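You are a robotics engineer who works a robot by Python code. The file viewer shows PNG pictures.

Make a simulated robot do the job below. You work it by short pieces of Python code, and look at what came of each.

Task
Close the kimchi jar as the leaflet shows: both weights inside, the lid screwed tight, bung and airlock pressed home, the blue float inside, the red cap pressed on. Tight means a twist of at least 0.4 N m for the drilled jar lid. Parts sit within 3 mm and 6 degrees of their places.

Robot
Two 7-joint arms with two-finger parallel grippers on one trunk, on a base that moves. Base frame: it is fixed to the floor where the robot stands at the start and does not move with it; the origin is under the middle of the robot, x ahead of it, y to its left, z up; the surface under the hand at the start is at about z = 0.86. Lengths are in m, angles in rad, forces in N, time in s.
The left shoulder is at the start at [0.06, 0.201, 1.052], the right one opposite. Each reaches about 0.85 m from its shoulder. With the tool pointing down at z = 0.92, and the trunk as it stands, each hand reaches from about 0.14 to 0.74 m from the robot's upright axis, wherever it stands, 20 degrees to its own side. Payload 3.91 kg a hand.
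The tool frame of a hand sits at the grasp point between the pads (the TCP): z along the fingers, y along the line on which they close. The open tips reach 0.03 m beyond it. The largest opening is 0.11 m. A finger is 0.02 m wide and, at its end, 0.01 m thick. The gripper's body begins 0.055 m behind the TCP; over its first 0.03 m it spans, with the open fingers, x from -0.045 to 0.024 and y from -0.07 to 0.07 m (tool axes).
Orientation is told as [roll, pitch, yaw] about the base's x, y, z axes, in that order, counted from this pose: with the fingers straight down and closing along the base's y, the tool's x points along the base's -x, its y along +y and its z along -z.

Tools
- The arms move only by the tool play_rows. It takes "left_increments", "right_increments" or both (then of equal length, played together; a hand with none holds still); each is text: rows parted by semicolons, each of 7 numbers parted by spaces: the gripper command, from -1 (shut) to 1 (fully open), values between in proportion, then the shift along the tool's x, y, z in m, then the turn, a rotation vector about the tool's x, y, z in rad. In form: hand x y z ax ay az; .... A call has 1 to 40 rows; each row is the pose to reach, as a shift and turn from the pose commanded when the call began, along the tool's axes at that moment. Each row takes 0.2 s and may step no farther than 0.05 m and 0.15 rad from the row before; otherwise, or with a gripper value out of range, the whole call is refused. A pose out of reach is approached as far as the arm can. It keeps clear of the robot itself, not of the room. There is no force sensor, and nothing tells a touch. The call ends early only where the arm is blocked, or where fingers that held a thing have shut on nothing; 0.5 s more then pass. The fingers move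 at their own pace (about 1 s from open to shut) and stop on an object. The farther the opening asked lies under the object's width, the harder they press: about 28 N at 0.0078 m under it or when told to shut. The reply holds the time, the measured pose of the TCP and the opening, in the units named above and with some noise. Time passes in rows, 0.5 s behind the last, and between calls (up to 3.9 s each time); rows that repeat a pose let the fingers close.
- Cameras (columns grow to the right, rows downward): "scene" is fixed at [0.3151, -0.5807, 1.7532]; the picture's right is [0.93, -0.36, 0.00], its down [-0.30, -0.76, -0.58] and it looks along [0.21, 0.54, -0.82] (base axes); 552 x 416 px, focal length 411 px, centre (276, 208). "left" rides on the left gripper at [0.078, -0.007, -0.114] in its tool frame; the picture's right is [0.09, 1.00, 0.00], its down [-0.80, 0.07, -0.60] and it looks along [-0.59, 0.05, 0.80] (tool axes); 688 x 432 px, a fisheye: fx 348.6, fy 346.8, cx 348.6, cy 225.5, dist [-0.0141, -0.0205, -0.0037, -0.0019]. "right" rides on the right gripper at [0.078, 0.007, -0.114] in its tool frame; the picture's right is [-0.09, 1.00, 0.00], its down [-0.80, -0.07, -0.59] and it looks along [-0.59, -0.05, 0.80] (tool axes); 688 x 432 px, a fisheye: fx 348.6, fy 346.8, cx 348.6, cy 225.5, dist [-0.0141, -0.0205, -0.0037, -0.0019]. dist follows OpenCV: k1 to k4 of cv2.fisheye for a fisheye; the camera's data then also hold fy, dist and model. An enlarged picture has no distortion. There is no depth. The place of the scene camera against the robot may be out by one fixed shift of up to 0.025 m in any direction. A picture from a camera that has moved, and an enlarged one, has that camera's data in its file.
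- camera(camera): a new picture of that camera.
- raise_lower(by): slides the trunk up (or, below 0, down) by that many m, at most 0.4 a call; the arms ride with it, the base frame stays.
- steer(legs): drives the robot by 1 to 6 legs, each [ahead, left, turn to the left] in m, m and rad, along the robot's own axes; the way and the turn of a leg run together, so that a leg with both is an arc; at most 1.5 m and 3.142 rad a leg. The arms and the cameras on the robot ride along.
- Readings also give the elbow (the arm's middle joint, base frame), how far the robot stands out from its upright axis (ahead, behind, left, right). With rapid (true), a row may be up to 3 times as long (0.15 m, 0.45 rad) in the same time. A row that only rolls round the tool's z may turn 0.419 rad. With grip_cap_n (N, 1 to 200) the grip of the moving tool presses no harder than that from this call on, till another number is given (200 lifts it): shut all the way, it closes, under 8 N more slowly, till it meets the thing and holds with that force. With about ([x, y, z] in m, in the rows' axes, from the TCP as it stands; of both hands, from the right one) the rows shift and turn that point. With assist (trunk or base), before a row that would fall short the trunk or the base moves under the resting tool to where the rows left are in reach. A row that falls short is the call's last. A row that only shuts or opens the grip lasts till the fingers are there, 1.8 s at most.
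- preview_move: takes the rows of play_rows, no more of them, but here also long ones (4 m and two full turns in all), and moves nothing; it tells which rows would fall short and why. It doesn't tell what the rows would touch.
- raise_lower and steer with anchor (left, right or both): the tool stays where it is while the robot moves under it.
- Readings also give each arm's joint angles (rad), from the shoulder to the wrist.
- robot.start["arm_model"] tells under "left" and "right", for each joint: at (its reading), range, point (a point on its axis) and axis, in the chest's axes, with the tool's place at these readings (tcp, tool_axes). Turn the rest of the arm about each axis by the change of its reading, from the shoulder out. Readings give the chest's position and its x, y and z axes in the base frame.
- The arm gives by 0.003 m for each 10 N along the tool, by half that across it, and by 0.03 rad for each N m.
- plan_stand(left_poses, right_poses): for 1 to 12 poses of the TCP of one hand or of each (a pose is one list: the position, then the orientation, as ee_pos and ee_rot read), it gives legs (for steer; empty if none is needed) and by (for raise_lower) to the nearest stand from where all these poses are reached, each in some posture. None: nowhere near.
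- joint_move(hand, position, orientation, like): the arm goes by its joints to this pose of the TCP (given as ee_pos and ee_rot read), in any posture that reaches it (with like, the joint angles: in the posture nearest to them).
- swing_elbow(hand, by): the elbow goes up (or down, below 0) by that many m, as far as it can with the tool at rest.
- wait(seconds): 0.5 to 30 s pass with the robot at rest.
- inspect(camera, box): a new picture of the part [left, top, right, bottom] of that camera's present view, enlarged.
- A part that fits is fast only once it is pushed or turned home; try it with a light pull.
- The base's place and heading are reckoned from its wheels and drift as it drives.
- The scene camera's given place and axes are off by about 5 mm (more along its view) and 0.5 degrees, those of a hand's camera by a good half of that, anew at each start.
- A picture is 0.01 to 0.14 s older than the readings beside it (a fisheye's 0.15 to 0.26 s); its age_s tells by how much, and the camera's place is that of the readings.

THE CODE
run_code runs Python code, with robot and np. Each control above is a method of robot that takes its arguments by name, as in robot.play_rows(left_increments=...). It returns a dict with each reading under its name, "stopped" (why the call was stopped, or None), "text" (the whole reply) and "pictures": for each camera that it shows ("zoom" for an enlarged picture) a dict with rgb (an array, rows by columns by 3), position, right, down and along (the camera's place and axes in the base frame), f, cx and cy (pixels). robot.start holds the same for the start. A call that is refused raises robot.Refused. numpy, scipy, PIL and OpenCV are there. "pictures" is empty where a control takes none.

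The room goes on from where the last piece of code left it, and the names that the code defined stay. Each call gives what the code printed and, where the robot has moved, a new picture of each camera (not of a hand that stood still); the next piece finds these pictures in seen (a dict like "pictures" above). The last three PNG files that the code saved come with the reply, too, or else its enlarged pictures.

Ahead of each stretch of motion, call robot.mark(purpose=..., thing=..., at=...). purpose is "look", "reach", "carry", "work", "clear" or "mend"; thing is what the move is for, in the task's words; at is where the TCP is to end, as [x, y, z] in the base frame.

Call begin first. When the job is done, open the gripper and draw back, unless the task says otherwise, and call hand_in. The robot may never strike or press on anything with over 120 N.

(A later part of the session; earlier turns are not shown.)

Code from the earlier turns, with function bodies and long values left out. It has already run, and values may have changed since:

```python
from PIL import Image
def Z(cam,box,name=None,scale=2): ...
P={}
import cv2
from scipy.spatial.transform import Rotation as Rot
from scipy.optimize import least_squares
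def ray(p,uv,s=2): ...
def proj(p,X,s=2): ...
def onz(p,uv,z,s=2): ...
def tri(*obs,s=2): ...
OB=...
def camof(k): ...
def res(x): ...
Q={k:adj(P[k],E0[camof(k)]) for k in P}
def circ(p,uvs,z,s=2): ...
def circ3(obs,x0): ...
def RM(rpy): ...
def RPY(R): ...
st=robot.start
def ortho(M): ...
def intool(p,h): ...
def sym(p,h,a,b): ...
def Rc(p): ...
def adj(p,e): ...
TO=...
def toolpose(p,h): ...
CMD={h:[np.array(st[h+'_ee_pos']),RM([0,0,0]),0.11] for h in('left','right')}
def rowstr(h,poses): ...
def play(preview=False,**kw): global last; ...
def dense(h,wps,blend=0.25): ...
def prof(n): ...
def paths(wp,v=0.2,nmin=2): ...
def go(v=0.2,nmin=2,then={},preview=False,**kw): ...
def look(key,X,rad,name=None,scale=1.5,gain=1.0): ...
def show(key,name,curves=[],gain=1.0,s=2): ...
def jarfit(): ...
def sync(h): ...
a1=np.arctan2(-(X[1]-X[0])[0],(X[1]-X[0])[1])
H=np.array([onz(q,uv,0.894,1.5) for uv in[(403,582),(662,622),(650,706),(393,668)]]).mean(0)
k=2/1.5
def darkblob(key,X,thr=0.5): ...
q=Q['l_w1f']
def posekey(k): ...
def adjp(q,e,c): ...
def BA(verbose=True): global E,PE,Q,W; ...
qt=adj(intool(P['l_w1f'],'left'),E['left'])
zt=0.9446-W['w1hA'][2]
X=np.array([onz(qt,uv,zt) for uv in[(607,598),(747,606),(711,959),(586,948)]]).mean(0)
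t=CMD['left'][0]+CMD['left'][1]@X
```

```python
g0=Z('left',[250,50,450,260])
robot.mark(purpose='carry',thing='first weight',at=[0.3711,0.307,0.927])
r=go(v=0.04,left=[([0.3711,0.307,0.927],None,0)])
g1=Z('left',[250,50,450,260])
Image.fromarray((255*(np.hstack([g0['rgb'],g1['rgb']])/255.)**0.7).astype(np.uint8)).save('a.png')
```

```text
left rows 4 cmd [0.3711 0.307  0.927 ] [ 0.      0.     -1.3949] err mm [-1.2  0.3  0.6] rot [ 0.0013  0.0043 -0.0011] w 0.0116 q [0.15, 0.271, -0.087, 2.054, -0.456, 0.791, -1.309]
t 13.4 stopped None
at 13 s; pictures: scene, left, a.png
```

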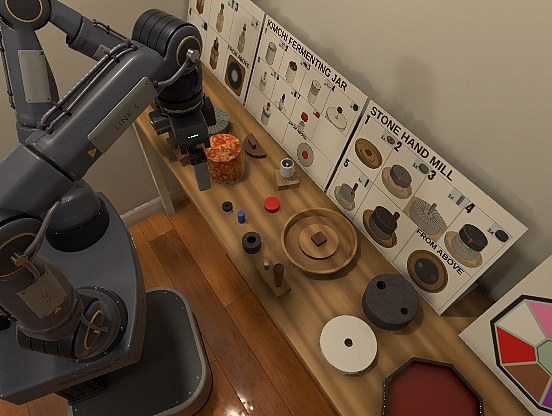

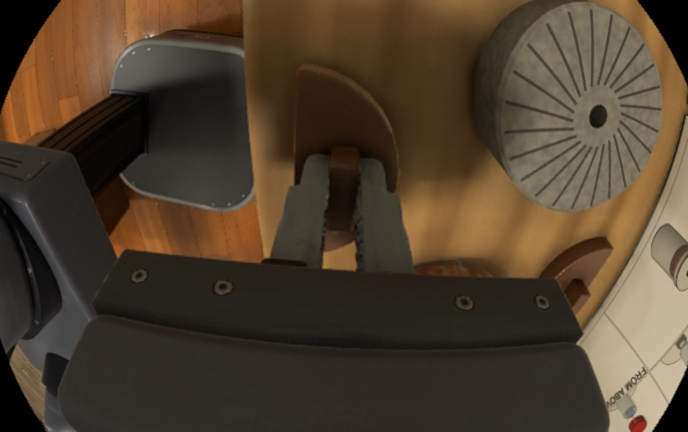

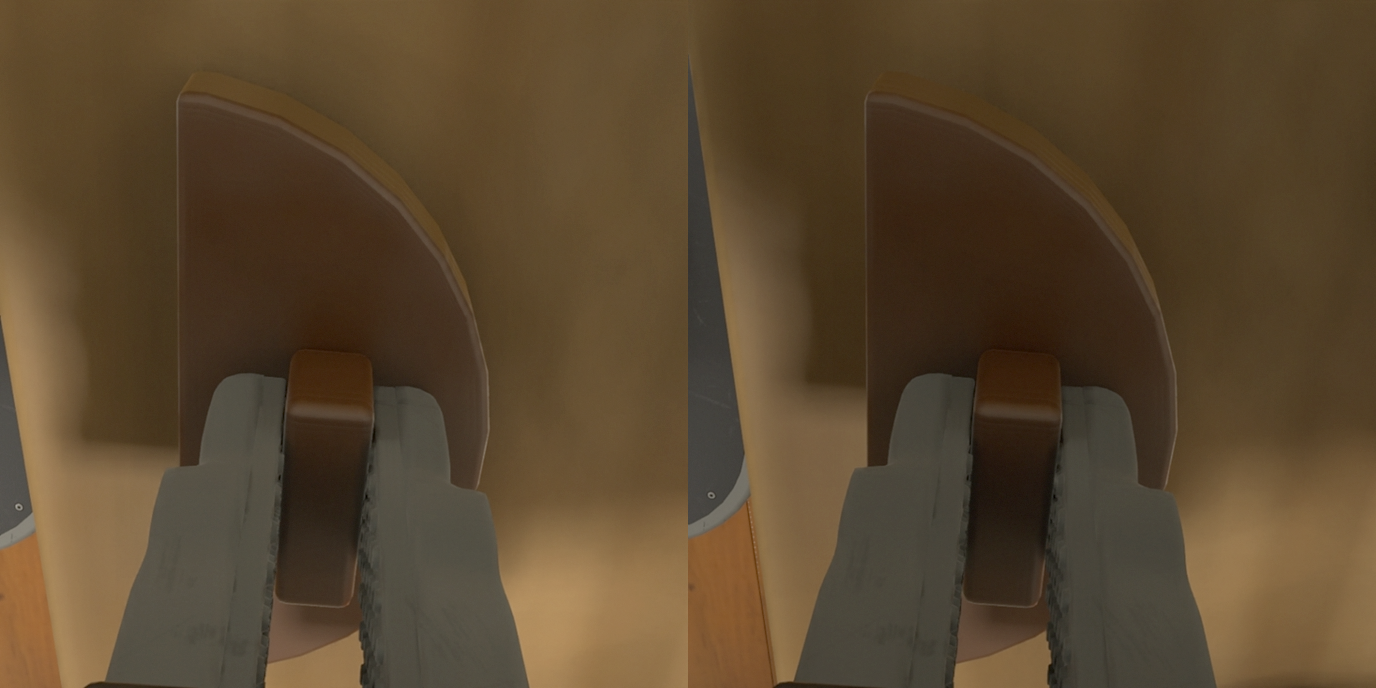

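```python
jarfit()
J=np.array([0.4705,0.1945]);ya=np.radians(12.5);u1=np.array([np.cos(ya),np.sin(ya)])
t=J+0.024*u1
robot.mark(purpose='carry',thing='first weight',at=[*t,1.066])
r=go(v=0.14,left=[([0.3711,0.307,1.095],None,0),([*t,1.095],[0,0,ya-np.pi/2],0),([*t,1.066],None,0)])
look('l_w1g',[*J,1.008],0.065,'a.png',gain=1.4);print(toolpose(P['l_w1g'],'left')[0])
look('r_w1g',[*J,1.008],0.05);show('r_w1g','b.png',gain=1.4,s=1.5)
```

```text
rim [0.471  0.1944 1.0102 0.0553]
kimchi (array([0.4711, 0.1944, 0.9603, 0.0517]), array([-0.3282, -0.2356,  0.2955,  0.2771,  0.3742, -0.2083,  0.3044,  0.1478, -0.1517, -0.2349,  0.0534, -0.8248,  0.5311]))
inner (array([0.4716, 0.1945, 0.0517]), np.float64(0.00047302035343163573))
base (array([0.4726, 0.1951, 0.0564]), np.float64(0.00010892862069493414)) (array([0.4731, 0.1954, 0.0536]), np.float64(0.0008089286182404454))
left rows 16 cmd [0.4939 0.1997 1.066 ] [ 0.      0.     -1.3526] err mm [-1.5311  1.3054  0.1   ] rot [ 0.002   0.0004 -0.0034] w 0.0116 q [-0.113, 0.435, 0.091, 1.464, -0.393, 1.333, -1.049]
t 16.9 stopped None
[0.4923 0.2005 1.0669]
at 17 s; pictures: scene, left, a.png, b.png
```

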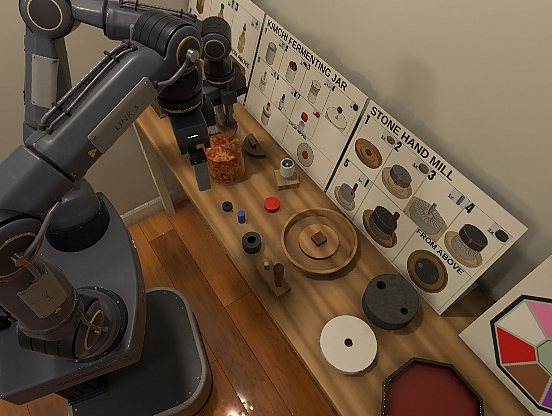

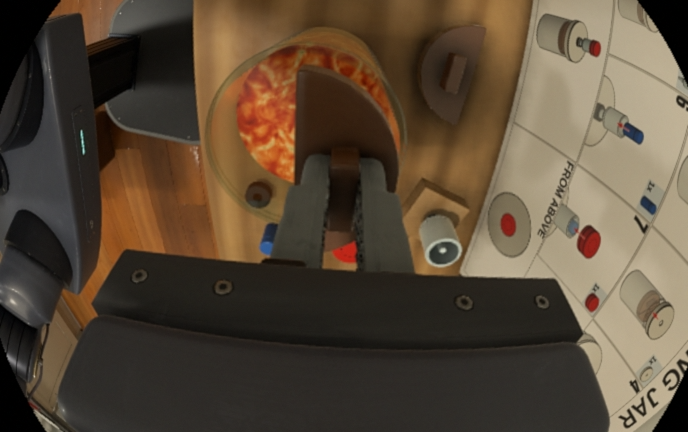

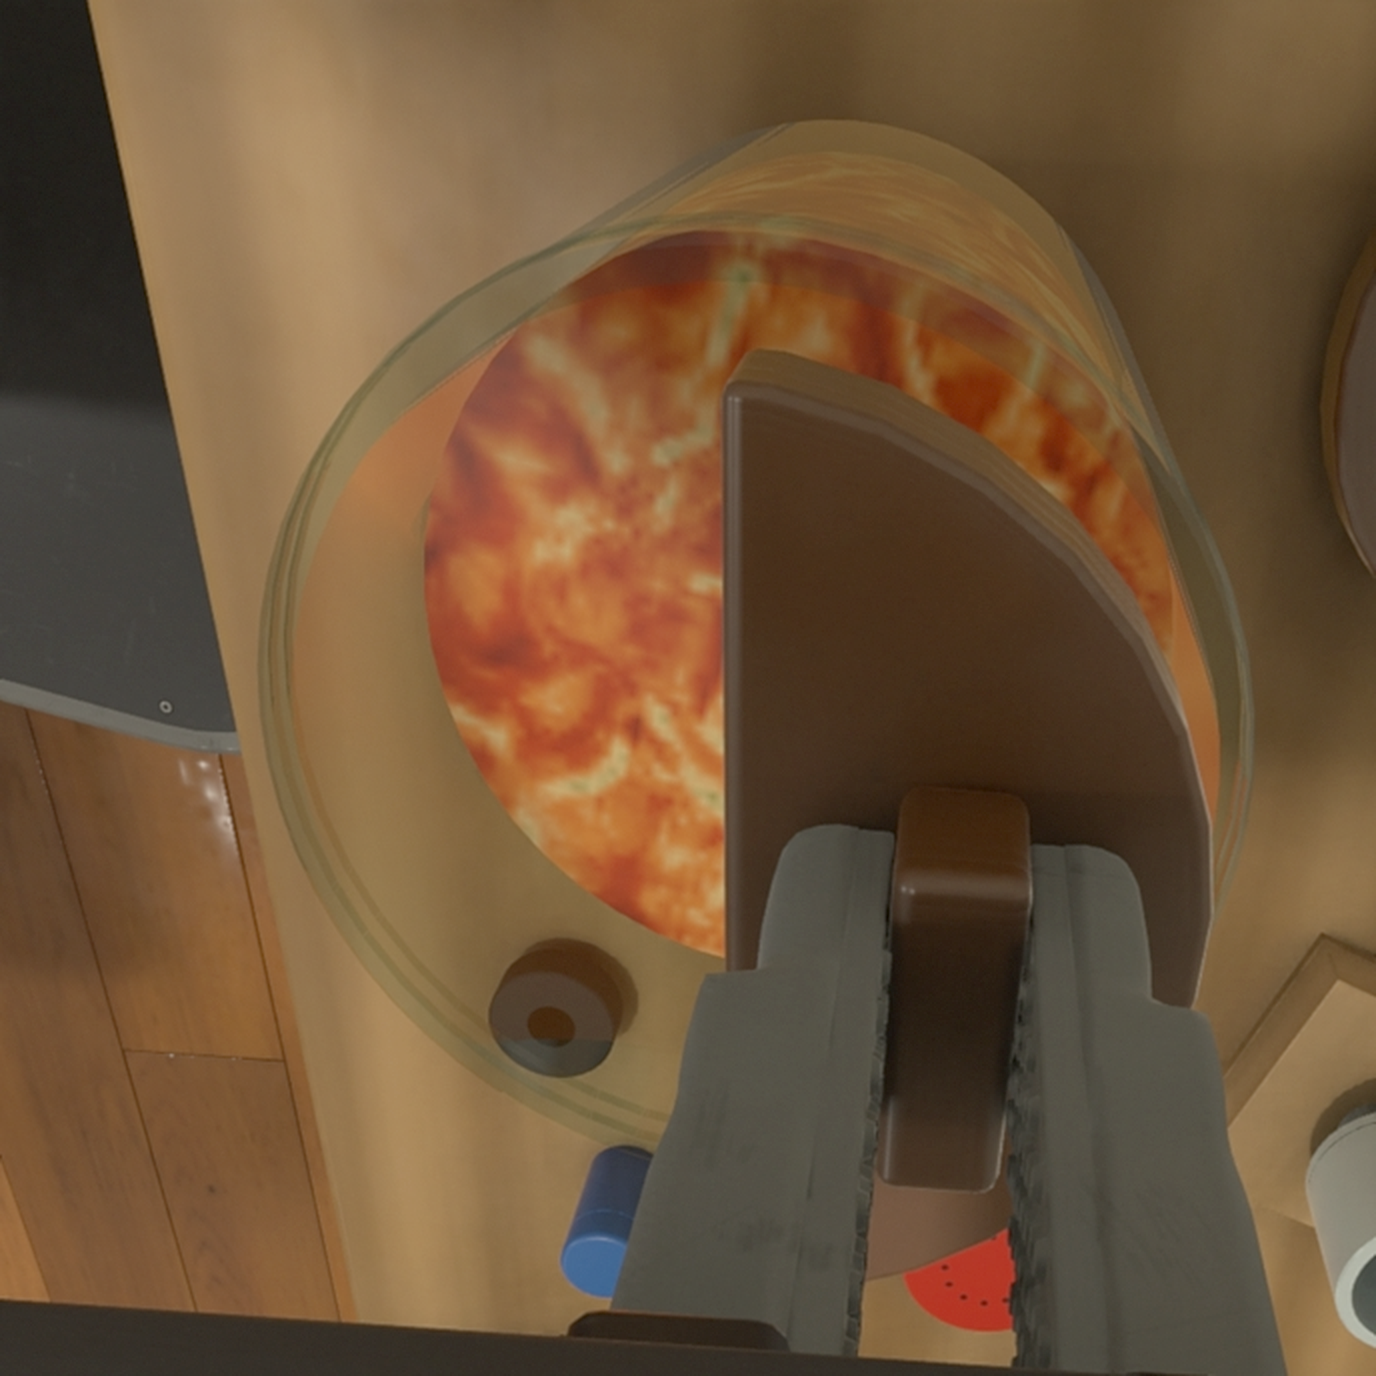

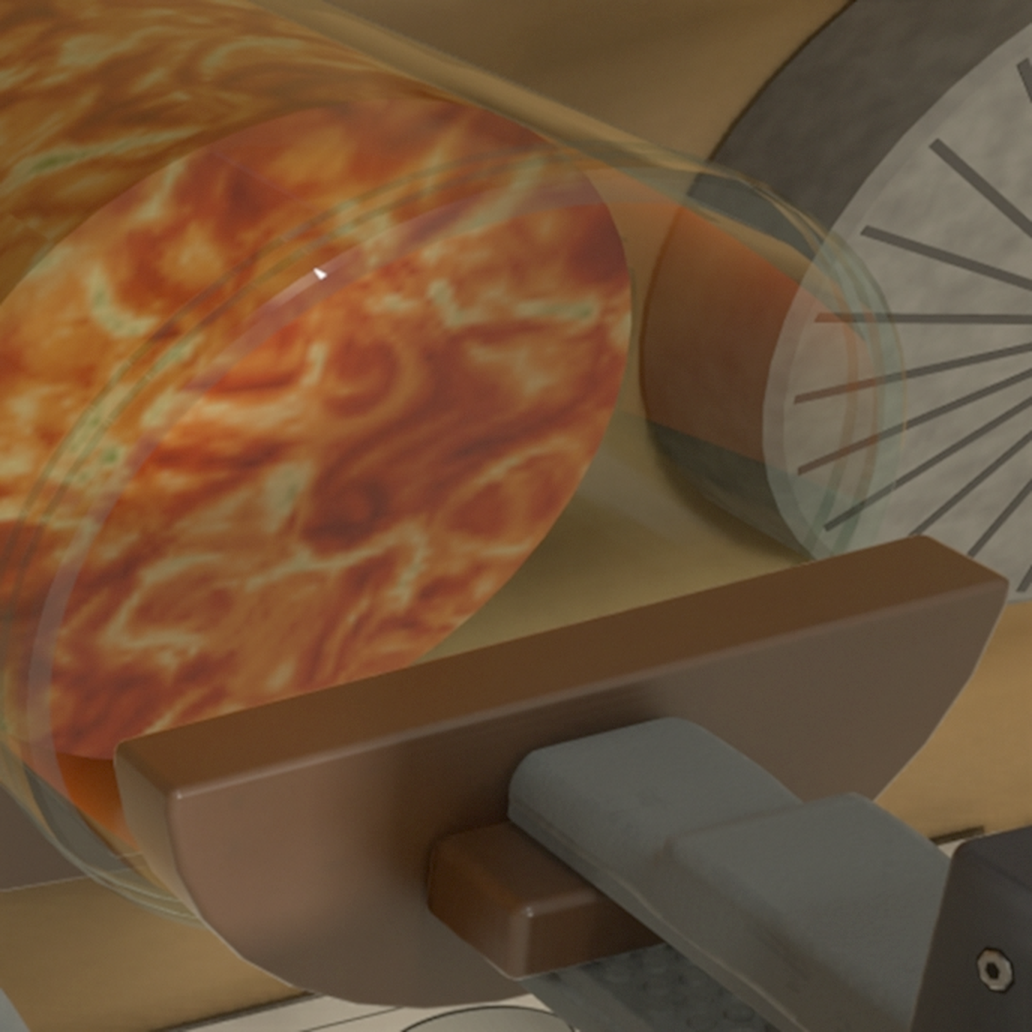

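```python
k=2/1.5
OB['bung'].append(('l_w1g',(551,1025)));OB['cap'].append(('l_w1g',(996,1263)));OB['float'].append(('l_w1g',(606,1267)))
OB['g2']=[('l_w1g',(744,276)),('l_jar',(989,658)),('r_w1g',(583*k,313*k))]
OB['g3']=[('l_w1g',(714,799)),('l_jar',(531,730)),('r_w1g',(109*k,457*k))]
OB['hA']=[('l_w1g',(726,388)),('r_w1g',(1008*k,578*k))]
OB['hB']=[('l_w1g',(752,348)),('r_w1g',(922*k,535*k))]
OB['hC']=[('l_w1g',(997,1190)),('r_w1g',(515*k,977*k))]
OB['cap'].pop()
BA()
q=Q['l_w1g'];zk=W['g3'][2]
print('kimchi',circ(q,[(425,570),(460,410),(560,285),(710,230),(445,690),(520,830),(620,912),(720,955),(1172,600),(1140,455)],zk))
print('rim',circ3([(q,[(259,680),(290,835),(400,1007),(500,1090),(600,1140),(1253,750),(1240,850)]),(Q['l_jar'],[(240,850),(1109,850),(675,1264),(400,1165),(950,1165)])],[.47,.2,1,.055]))
print('inner',circ3([(q,[(700,279),(600,289),(830,297),(950,345),(1060,423)]),(Q['l_jar'],[(680,487),(520,518),(850,525)]),(Q['r_w1g'],[(50*k,700*k),(100*k,520*k),(330*k,287*k),(600*k,203*k)])],[.47,.2,1,.055]))
print('weight',circ(q,[(885,425),(990,490),(1075,560),(1146,645),(1188,732),(1213,830),(1212,915),(1197,1000),(880,1278),(960,1255)],W['hA'][2]))
print(onz(Q['r_w1g'],(175,790),W['hA'][2],1.5))
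```

```text
77.42582529422428 
 [[ 0.0113 -0.0068 -0.0095  0.0081 -0.0021 -0.0051]
 [ 0.0027  0.0009  0.0041  0.0008 -0.0023 -0.0032]
 [-0.0001 -0.001  -0.0008  0.0008 -0.0019  0.004 ]] 
 [ 0.0095  0.0279  0.0225  0.0462 -0.0646 -0.      0.0253  0.    ] [0.0001 0.0018]
  res g3 l_w1g [ 1.3679 -0.0737 -0.0194]
  res g3 l_jar [-0.9697 -1.1492 -0.3327]
  res g3 r_w1g [-1.091   1.5359  0.4332]
l_f [-0.0009 -0.0012 -0.0001  0.0021 -0.0002  0.003 ]
l_st [ 0.0004 -0.0002  0.0007 -0.0004 -0.0002 -0.0005]
l_w1b [ 0.0004 -0.0005 -0.0006 -0.0004 -0.0001 -0.0024]
l_w1e [-0.0008 -0.0001 -0.0009 -0.0011  0.0017  0.0006]
l_w1g [ 0.0014  0.0008  0.0011 -0.0021 -0.     -0.0017]
r_jar [-0.0006  0.0012 -0.0003  0.0007  0.0041  0.0016]
s_jar [ 0.0001 -0.      0.0001  0.0013 -0.0008  0.001 ]
{'bung': (0.4377, 0.0653, 0.8767), 'float': (0.4614, 0.0151, 0.8947), 'pin': (0.6218, 0.0971, 0.9338), 'cap': (0.5516, 0.0285, 0.8797), 'w1c': (0.3607, 0.2519, 0.8763), 'w1d': (0.3388, 0.3474, 0.877), 'w1h': (0.3803, 0.2903, 0.8975), 'w1h2': (0.3625, 0.3192, 0.8968), 'w2a': (0.5883, 0.2997, 0.8777), 'w2b': (0.5996, 0.2026, 0.8772), 'w2h': (0.5749, 0.2657, 0.8978), 'green': (0.5108, 0.1641, 0.9604), 'blk': (0.5881, 0.073, 0.8819), 'lid': (0.5728, -0.3798, 0.8802), 'stone': (0.4815, 0.3792, 0.8981), 'w1d_': (0.3405, 0.3504, 0.8762), 'w1hA': (0.3795, 0.2909, 0.896), 'w1hB': (0.3627, 0.3217, 0.8957), 'g2': (0.4541, 0.237, 0.9592), 'g3': (0.4665, 0.1719, 0.9656), 'hA': (0.4616, 0.2425, 1.0399), 'hB': (0.462, 0.2429, 1.025), 'hC': (0.5028, 0.1856, 1.0593)}
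kimchi (array([0.472 , 0.1971, 0.0501]), np.float64(0.0005108334719249596))
rim (array([0.4718, 0.1942, 1.0067, 0.0562]), array([-0.0312,  0.0785,  0.0691,  0.1103, -0.0788,  0.156 ,  0.1493, -0.1548,  0.1405,  0.5461, -0.3042, -0.6807]))
inner (array([0.4708, 0.1952, 1.0084, 0.0511]), array([ 0.0616,  0.2698, -0.1453, -0.1548,  0.1144,  0.0582,  0.0289, -0.1126, -0.0018, -0.0745,  0.199 , -0.2429]))
weight (array([0.4712, 0.195 , 0.0485]), np.float64(0.00028170145481434816))
[0.4823 0.1468 1.0399]
at 17 s; pictures: none, as the robot has not moved
```

```python
del OB['g3'];BA()
q=Q['l_w1g'];zk=(W['g2'][2]+W['green'][2])/2
print('kimchi',circ(q,[(425,570),(460,410),(560,285),(710,230),(445,690),(520,830),(620,912),(720,955),(1172,600),(1140,455)],zk))
print('rim',circ3([(q,[(259,680),(290,835),(400,1007),(500,1090),(600,1140),(1253,750),(1240,850)]),(Q['l_jar'],[(240,850),(1109,850),(675,1264),(400,1165),(950,1165)])],[.47,.2,1,.055]))
print('inner',circ3([(q,[(700,279),(600,289),(830,297),(950,345),(1060,423)]),(Q['l_jar'],[(680,487),(520,518),(850,525)]),(Q['r_w1g'],[(50*k,700*k),(100*k,520*k),(330*k,287*k),(600*k,203*k)])],[.47,.2,1,.055]))
print('weight',circ(q,[(885,425),(990,490),(1075,560),(1146,645),(1188,732),(1213,830),(1212,915),(1197,1000),(880,1278),(960,1255)],W['hA'][2]))
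c=(onz(Q['r_w1g'],(175,790),W['hA'][2],1.5)+W['hA'])/2;print(c,c[:2]-0.001*u1)
def silh(q,uv,c,s=2):
    o,d=ray(q,uv,s);n=np.array([-d[1],d[0]]);n/=np.linalg.norm(n);t=(np.array(c)-o[:2])@d[:2]/(d[:2]@d[:2]);return round(float((o[:2]-c)@n),4),round(float(o[2]+t*d[2]),4)
Jn=np.array([0.4713,0.1947])
print([silh(Q['l_jar'],uv,Jn) for uv in[(400,378),(330,560),(985,400),(1040,585)]],[silh(q,uv,Jn) for uv in[(700,160),(600,216),(1100,287),(1150,405)]])
```

```text
25.726439344912198 
 [[ 0.0109 -0.0088 -0.011   0.0063 -0.0017 -0.0047]
 [ 0.0027  0.0011  0.0043  0.0026 -0.0026 -0.0035]
 [-0.0002 -0.0009 -0.0006  0.0015 -0.0011  0.004 ]] 
 [ 0.0095  0.0281  0.023   0.0456 -0.065   0.      0.025   0.    ] [0.0001 0.0018]
l_f [-0.0001 -0.0002  0.0005  0.0006  0.0004  0.0023]
l_st [ 0.0005 -0.0001  0.0006 -0.0003 -0.0002 -0.0003]
l_w1b [ 0.0004 -0.0002 -0.0008  0.     -0.     -0.0022]
l_w1e [-0.0007 -0.0001 -0.0009 -0.001   0.0016  0.0006]
l_w1g [ 0.0006  0.      0.0013 -0.0019  0.     -0.0002]
r_jar [-0.0008  0.0006 -0.0007  0.0008  0.0031  0.0014]
s_jar [ 0.0001 -0.      0.0001  0.001  -0.0006  0.0009]
{'bung': (0.4375, 0.065, 0.8768), 'float': (0.4613, 0.0148, 0.8947), 'pin': (0.6222, 0.097, 0.9331), 'cap': (0.5518, 0.0282, 0.8793), 'w1c': (0.3608, 0.2522, 0.8753), 'w1d': (0.3389, 0.3482, 0.8754), 'w1h': (0.3805, 0.2907, 0.8963), 'w1h2': (0.3627, 0.3198, 0.8955), 'w2a': (0.5887, 0.2998, 0.8769), 'w2b': (0.5999, 0.2026, 0.8764), 'w2h': (0.5753, 0.2658, 0.897), 'green': (0.5112, 0.1643, 0.96), 'blk': (0.5884, 0.0728, 0.8813), 'lid': (0.5732, -0.3802, 0.8793), 'stone': (0.4818, 0.3793, 0.8975), 'w1d_': (0.3405, 0.3505, 0.8755), 'w1hA': (0.3796, 0.2909, 0.8953), 'w1hB': (0.3628, 0.3217, 0.895), 'g2': (0.4537, 0.2366, 0.96), 'hA': (0.4611, 0.2417, 1.0401), 'hB': (0.4614, 0.2421,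 1.0252), 'hC': (0.5023, 0.1849, 1.0593)}
kimchi (array([0.4713, 0.1945, 0.0514]), np.float64(0.0005461846462374159))
rim (array([0.4713, 0.1945, 1.0086, 0.0557]), array([-0.0693,  0.0526,  0.0259,  0.0384, -0.1786, -0.0911, -0.0894,  0.0322,  0.2805,  0.6712, -0.1083, -0.564 ]))
inner (array([0.4708, 0.1949, 1.0069, 0.0505]), array([ 0.25  ,  0.6714, -0.1831, -0.3497, -0.1657, -0.1847, -0.3403, -0.0406,  0.2904, -0.0708,  0.1416, -0.0184]))
weight (array([0.4707, 0.1944, 0.0483]), np.float64(0.0002828140965598913))
[0.4715 0.1938 1.0401] [0.4705 0.1936]
[(-0.0552, 0.8492), (-0.0552, 0.9482), (0.055, 0.8441), (0.0552, 0.9441)] [(-0.0547, 0.852), (-0.0554, 0.9426), (0.054, 0.8056), (0.0549, 0.9253)]
at 17 s; pictures: none, as the robot has not moved
```

```python
t=CMD['left'][0]+[0,0.001,0]
robot.mark(purpose='carry',thing='first weight',at=[t[0],t[1],1.002])
r=go(v=0.05,left=[([t[0],t[1],1.054],None,0),([t[0]+0.0005,t[1],1.002],None,0)])
look('l_w1h',[*J,0.99],0.065);print(toolpose(P['l_w1h'],'left')[0])
def ring(c,r,n=48): a=np.linspace(0,2*np.pi,n,endpoint=False);return np.c_[c[0]+r*np.cos(a),c[1]+r*np.sin(a),np.full(n,c[2])]
show('l_w1h','a.png',[ring([*Jn,0.96],0.0515)],gain=1.4,s=1.5)
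look('r_w1h',[*J,0.98],0.05);show('r_w1h','b.png',gain=1.4,s=1.5)
```

```text
left rows 9 cmd [0.4944 0.2007 1.002 ] [ 0.      0.     -1.3526] err mm [ 0.0689 -1.2946  4.3   ] rot [ 0.      0.     -0.0034] w 0.0116 q [-0.079, 0.497, 0.072, 1.567, -0.417, 1.162, -1.03]
t 19.0 stopped None
[0.4939 0.2004 1.0076]
at 19 s; pictures: scene, left, a.png, b.png
```

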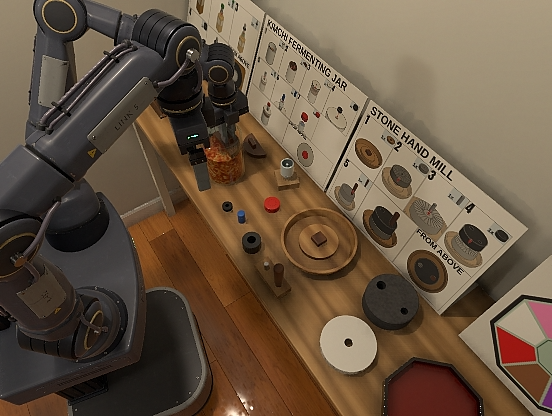

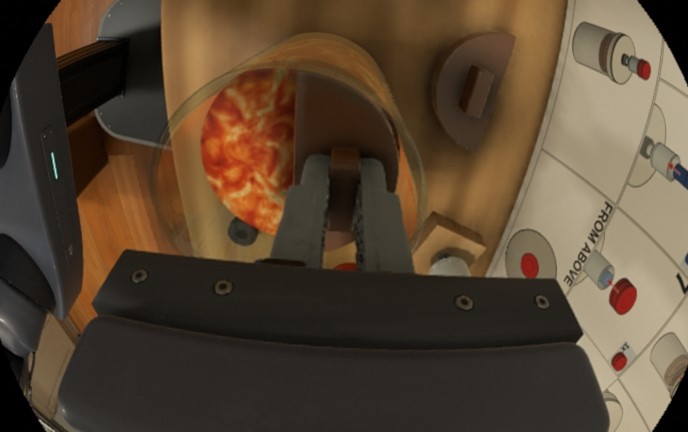

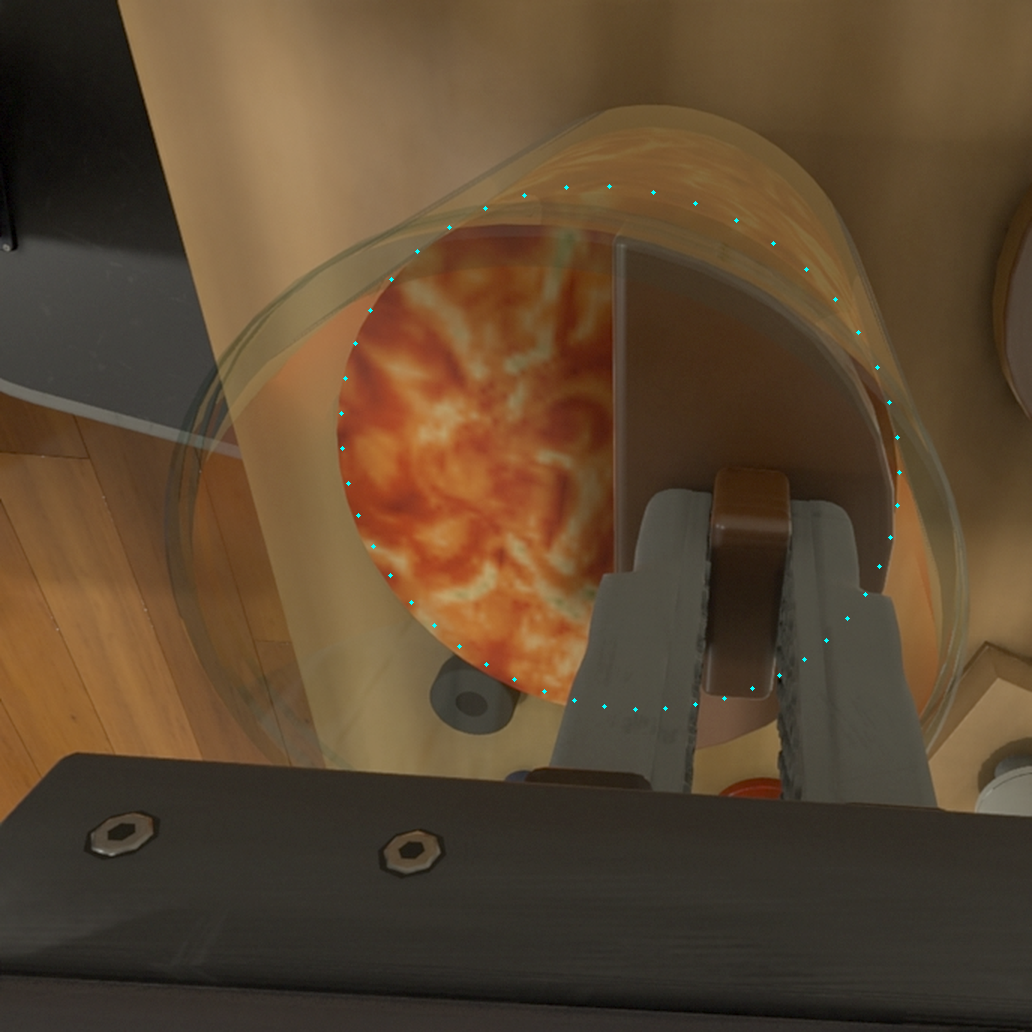

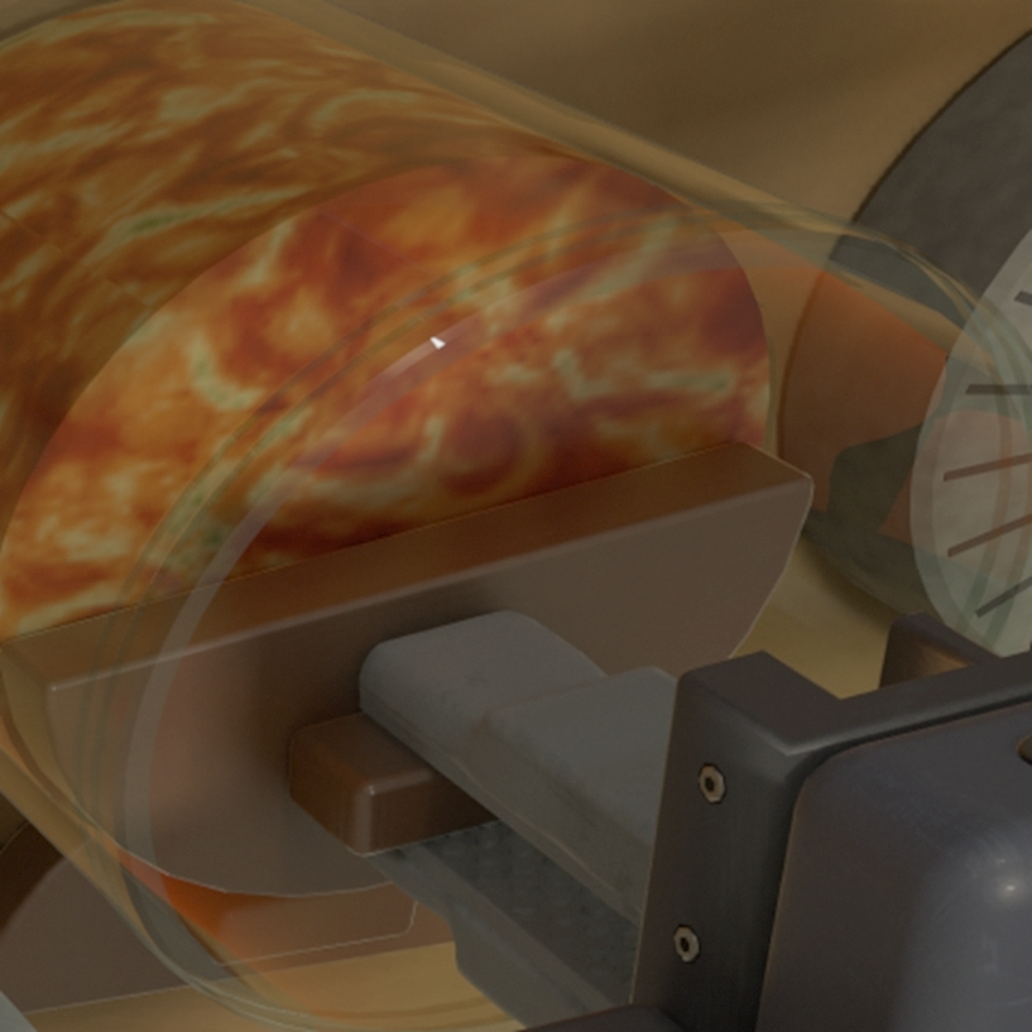

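```python
look('s_hand',[0.494,0.2,1.07],0.1)
tp,tR=toolpose(P['l_w1h'],'left')
def boxpts(x0,x1,y0,y1,z0,z1,n=6):
    t=np.linspace(0,1,n);o=[]
    for a in(x0,x1):
        for b in(y0,y1):o+=[(a,b,z0+(z1-z0)*s) for s in t]
        for c in(z0,z1):o+=[(a,y0+(y1-y0)*s,c) for s in t]
    for b in(y0,y1):
        for c in(z0,z1):o+=[(x0+(x1-x0)*s,b,c) for s in t]
    return np.array(o)
show('s_hand','a.png',[tp+boxpts(-.024,.024,-.054,.054,-.055,-.11,2)@tR.T],gain=1.8)
qt=adj(intool(P['l_w1h'],'left'),E['left'])
for uv,x in[((72,755),.023),((0,830),.023),((633,572),.0105),((604,574),.0115),((555,760),.0125),((858,592),.0105),((890,598),.0115),((935,805),.0125)]:
    o,d=ray(qt,uv,1.5);print(uv,o+d*(x-o[0])/d[0])
sc=adj(st['pictures']['scene'],E['scene']);lc=adj(seen['left'],E['left'])
A=tri((sc,(305,153.5)),(lc,(529,265)),s=1);B=tri((sc,(305,116)),(lc,(623,296)),s=1);print(A,B)
print([(X@[*u1,0],X[2]) for X in(A[0],B[0])],onz(Q['l_f'],(392,765),0.861)@[*u1,0],onz(Q['l_f'],(1376,660),0.861)@[*u1,0])
for uvs,z in [([(845,1147),(1018,1145),(1018,1191),(845,1195)],0.8965),([(673,1219),(1168,1212)],0.8765)]:
    X=np.array([onz(Q['l_jar'],uv,z) for uv in uvs]);print(X.mean(0),X.mean(0)[:2]@u1,np.degrees(np.arctan2(-(X[1]-X[0])[0],(X[1]-X[0])[1])))
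```

```text
(72, 755) [ 0.023  -0.0537 -0.0573]
(0, 830) [ 0.023  -0.0539 -0.0654]
(633, 572) [ 0.0105 -0.0163 -0.0004]
(604, 574) [ 0.0115 -0.0199 -0.0032]
(555, 760) [ 0.0125 -0.0192 -0.0423]
(858, 592) [ 0.0105  0.0153 -0.0009]
(890, 598) [ 0.0115  0.0194 -0.0035]
(935, 805) [ 0.0125  0.019  -0.0451]
(array([0.6909, 0.1326, 0.9101]), [np.float64(1.2), np.float64(1.2)]) (array([0.7094, 0.187 , 0.9979]), [np.float64(0.7), np.float64(0.7)])
[(np.float64(0.7032157389903093), np.float64(0.9100577117288646)), (np.float64(0.7330185326152161), np.float64(0.9979033767441923))] 0.6939799872054869 0.6903747376771001
[0.5725 0.2492 0.8965] 0.6128658931850663 6.0925553473696
[0.5944 0.2512 0.8765] 0.63470454339087 6.283949745288603
at 19 s; pictures: a.png
```

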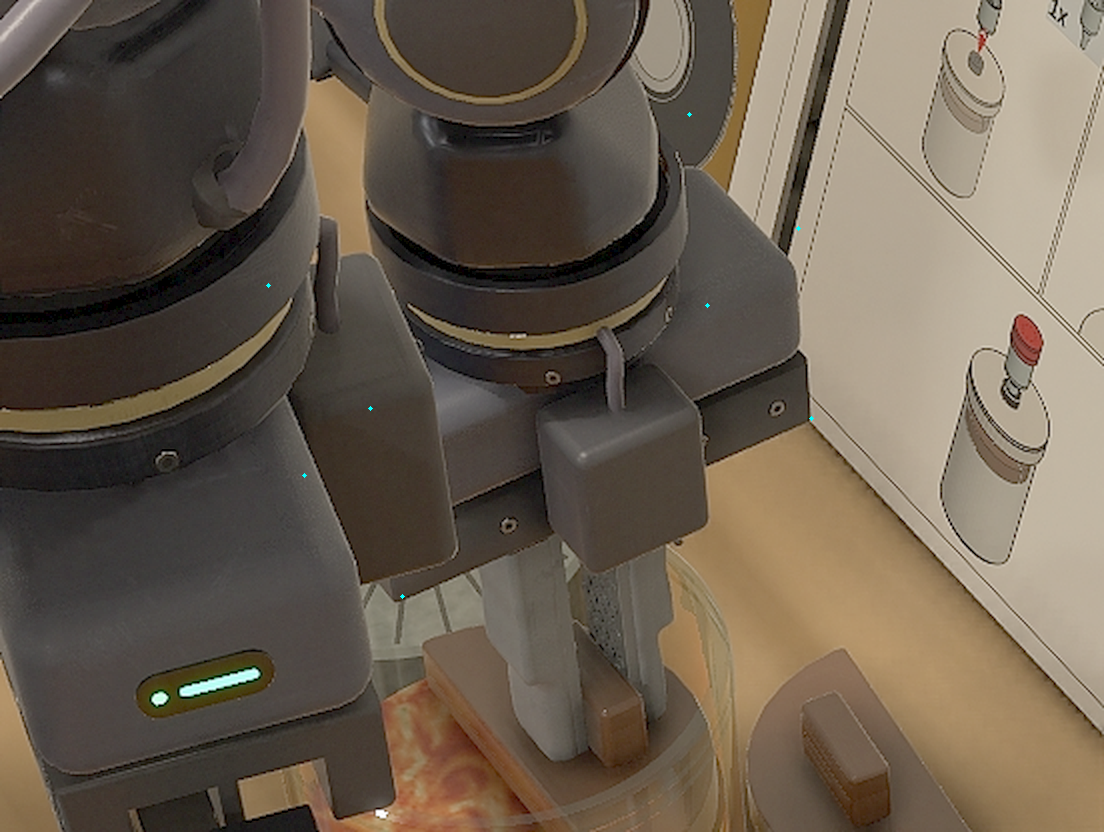

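```python
def Rlean(yaw,lean):  # lean>0: wrist toward the camera side
    return RM([0,0,yaw])@Rot.from_rotvec([0,-lean,0]).as_matrix()
a2=np.radians(6.2);R2=Rlean(a2-np.pi/2,np.radians(15));print(R2[:,2])
assert R2[1,2]<0
v2=np.array([-np.sin(a2),np.cos(a2),0])
G2=np.array([0.5725,0.2492,0.881])-0.002*v2-0.028*R2[:,2];print(G2)
p,R,_=CMD['left'];p=p+[0,0,0.004]
robot.mark(purpose='clear',thing='first weight',at=[p[0],p[1],1.075])
play(left=[(p,R,0),(p,R,0.017)])
robot.mark(purpose='reach',thing='second weight',at=list(G2+[0,0,0.04]))
r=go(v=0.18,left=[([p[0]-0.001,p[1],1.075],None,0.017),([G2[0],G2[1],1.075],R2,0.03),(G2+[0,0,0.04],R2,0.03)])
look('l_w2',[0.5725,0.2492,0.89],0.05);show('l_w2','a.png',gain=1.4,s=1.5)
look('r_w1i',[*J,0.98],0.055);show('r_w1i','b.png',gain=1.4,s=1)
```

```text
[ 0.028  -0.2573 -0.9659]
[0.5719 0.2544 0.908 ]
left rows 2 cmd [0.4944 0.2007 1.006 ] [ 0.      0.     -1.3526] err mm [-0.1311 -1.6946  0.5   ] rot [-0.0004  0.002  -0.0034] w 0.0176 q [-0.079, 0.496, 0.072, 1.567, -0.415, 1.164, -1.03]
t 19.9 stopped None
left rows 11 cmd [0.5719 0.2544 0.948 ] [-0.     -0.2618 -1.4626] err mm [-2.7333 -1.0162  2.2541] rot [-0.0013  0.0008 -0.0027] w 0.0283 q [0.211, 0.721, 0.14, 1.279, -0.199, 1.115, -1.494]
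t 22.6 stopped None
at 23 s; pictures: scene, left, a.png, b.png
```

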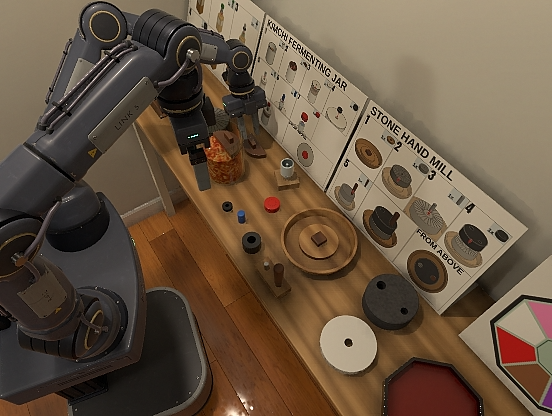

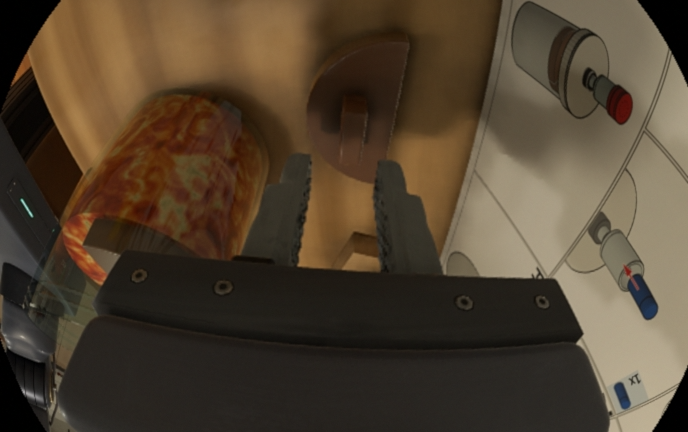

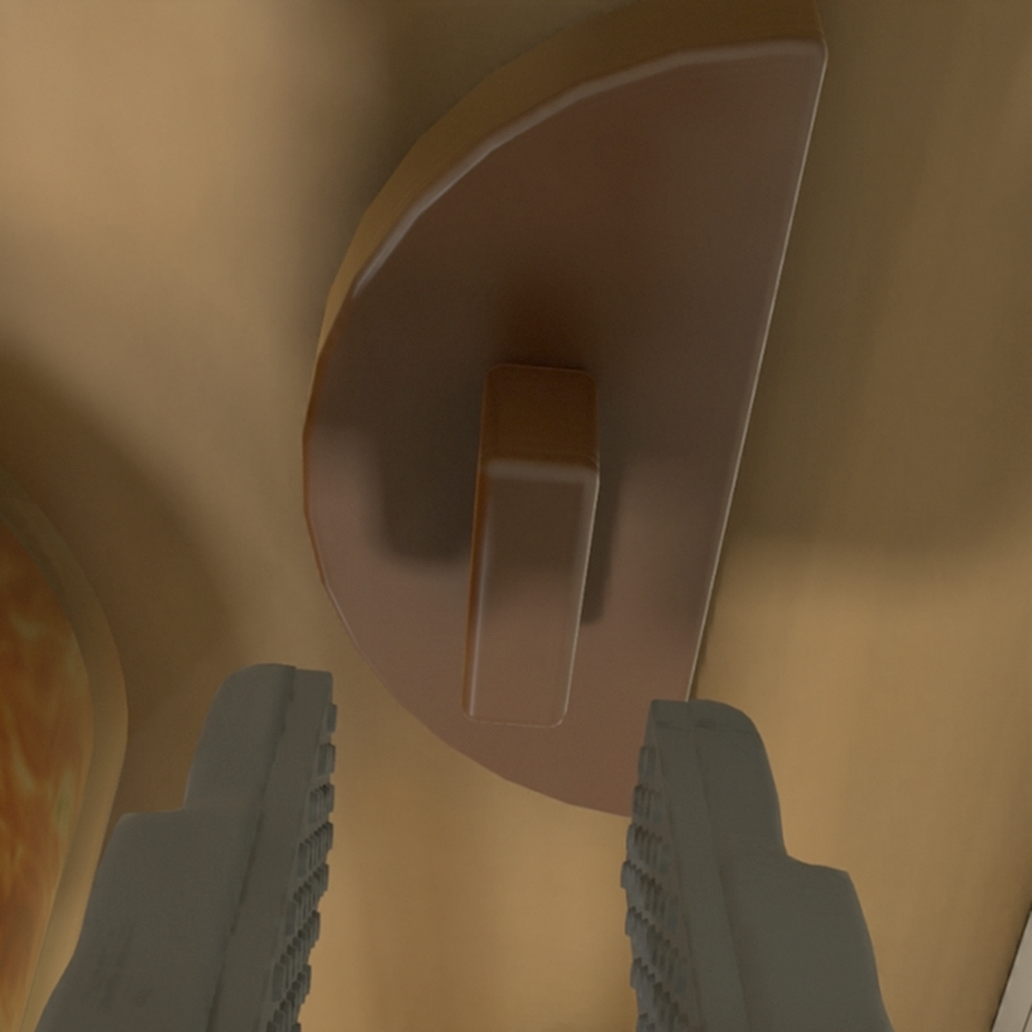

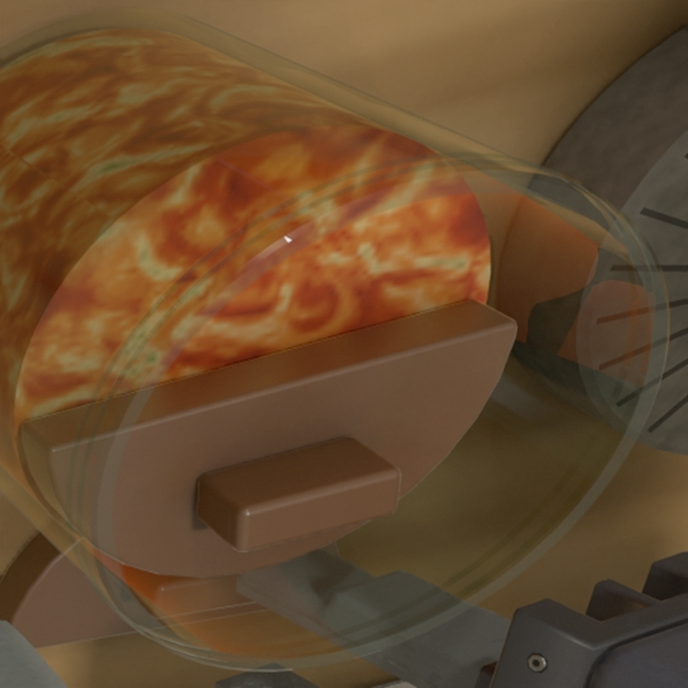

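```python
q=Q['l_w2'];tp,tR=toolpose(P['l_w2'],'left');print(tp,tp-CMD['left'][0],last['chest position'])
X=np.array([onz(q,uv,0.8955,1.5) for uv in[(479,462),(599,468),(565,727),(462,720)]]);print(X,X.mean(0))
X=np.array([onz(q,uv,0.8755,1.5) for uv in[(689,697),(828,45)]]);print(X,np.degrees(np.arctan2(-(X[1]-X[0])[0],(X[1]-X[0])[1])))
qr=adjp(Q['r_w1i'],PE['r_jar'],None)
X=np.array([onz(qr,uv,0.9755,1) for uv in[(53,448),(517,321)]]);print(X,X.mean(0),(X.mean(0)[:2]-Jn)@u1,np.degrees(np.arctan2(-(X[1]-X[0])[0],(X[1]-X[0])[1])))
```

```text
[0.5696 0.2555 0.9491] [-0.0024  0.0011  0.001 ] [0.0009, 0.0004, 1.0513]
[[0.5656 0.2654 0.8955]
 [0.5773 0.2672 0.8955]
 [0.5812 0.2338 0.8955]
 [0.5695 0.2324 0.8955]] [0.5734 0.2497 0.8955]
[[0.5993 0.2249 0.8755]
 [0.5908 0.3012 0.8755]] 6.384576106877731
[[0.4827 0.1467 0.9755]
 [0.4613 0.242  0.9755]] [0.472  0.1944 0.9755] 0.0006566854405614565 12.651298958015818
at 23 s; pictures: none, as the robot has not moved
```

```python
G2c=G2+[0.0028,-0.0005,-0.001]
robot.mark(purpose='reach',thing='second weight',at=list(G2c))
r=go(v=0.08,left=[(G2c,None,0.026)],then={'left':0})
print(toolpose(robot.camera(camera='left')['pictures']['left'],'left')[0])
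```

```text
left rows 5 cmd [0.5747 0.2539 0.907 ] [-0.     -0.2618 -1.4626] err mm [-1.4333 -0.6162  0.8541] rot [-0.0013  0.0008 -0.0027] w 0.0117 q [0.234, 0.789, 0.133, 1.292, -0.208, 1.033, -1.508]
t 24.2 stopped None
[0.5735 0.2537 0.9079]
at 24 s; pictures: scene, left
```

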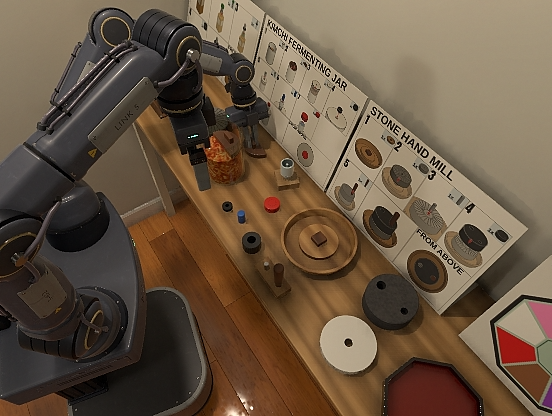

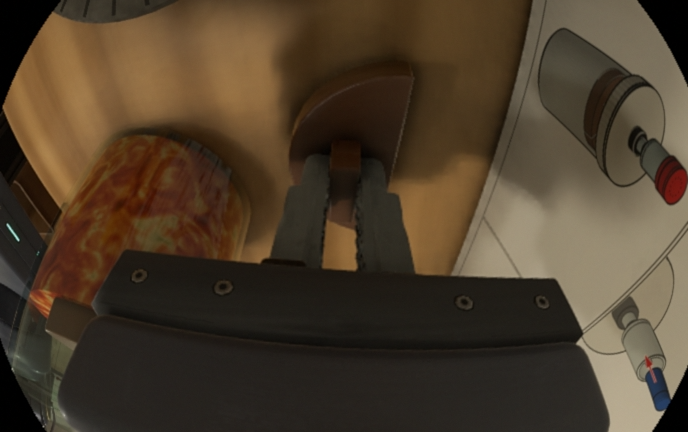

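```python
def prof(n):
    ra=2.5 if n<12 else 4
    v=np.minimum(np.minimum((np.arange(n)+0.6)/ra,(n-np.arange(n)-0.5)/2.5),1);return np.cumsum(v)/v.sum(),v.max()/v.sum()
v1=np.array([-u1[1],u1[0]]);t=Jn-0.0238*u1+0.004*v1;R3=Rlean(np.radians(12.6)-np.pi/2,np.radians(15))
robot.mark(purpose='carry',thing='second weight',at=[*t,1.066])
r=go(v=0.15,left=[([G2c[0],G2c[1],1.10],None,0),([*t,1.10],R3,0),([*t,1.066],None,0)])
look('l_w2g',[*Jn,1.008],0.06,'a.png',gain=1.4);print(toolpose(P['l_w2g'],'left')[0])
look('r_w2g',[*Jn,1.015],0.055);show('r_w2g','b.png',gain=1.4,s=1.5)
```

```text
left rows 16 cmd [0.4472 0.1935 1.066 ] [-0.     -0.2618 -1.3509] err mm [-0.8984 -1.4539 -0.1   ] rot [ 0.0004 -0.0029 -0.0003] w 0.0116 q [0.059, 0.253, 0.18, 1.695, -0.161, 1.154, -1.185]
t 27.8 stopped None
[0.4468 0.1947 1.0668]
at 28 s; pictures: scene, left, a.png, b.png
```

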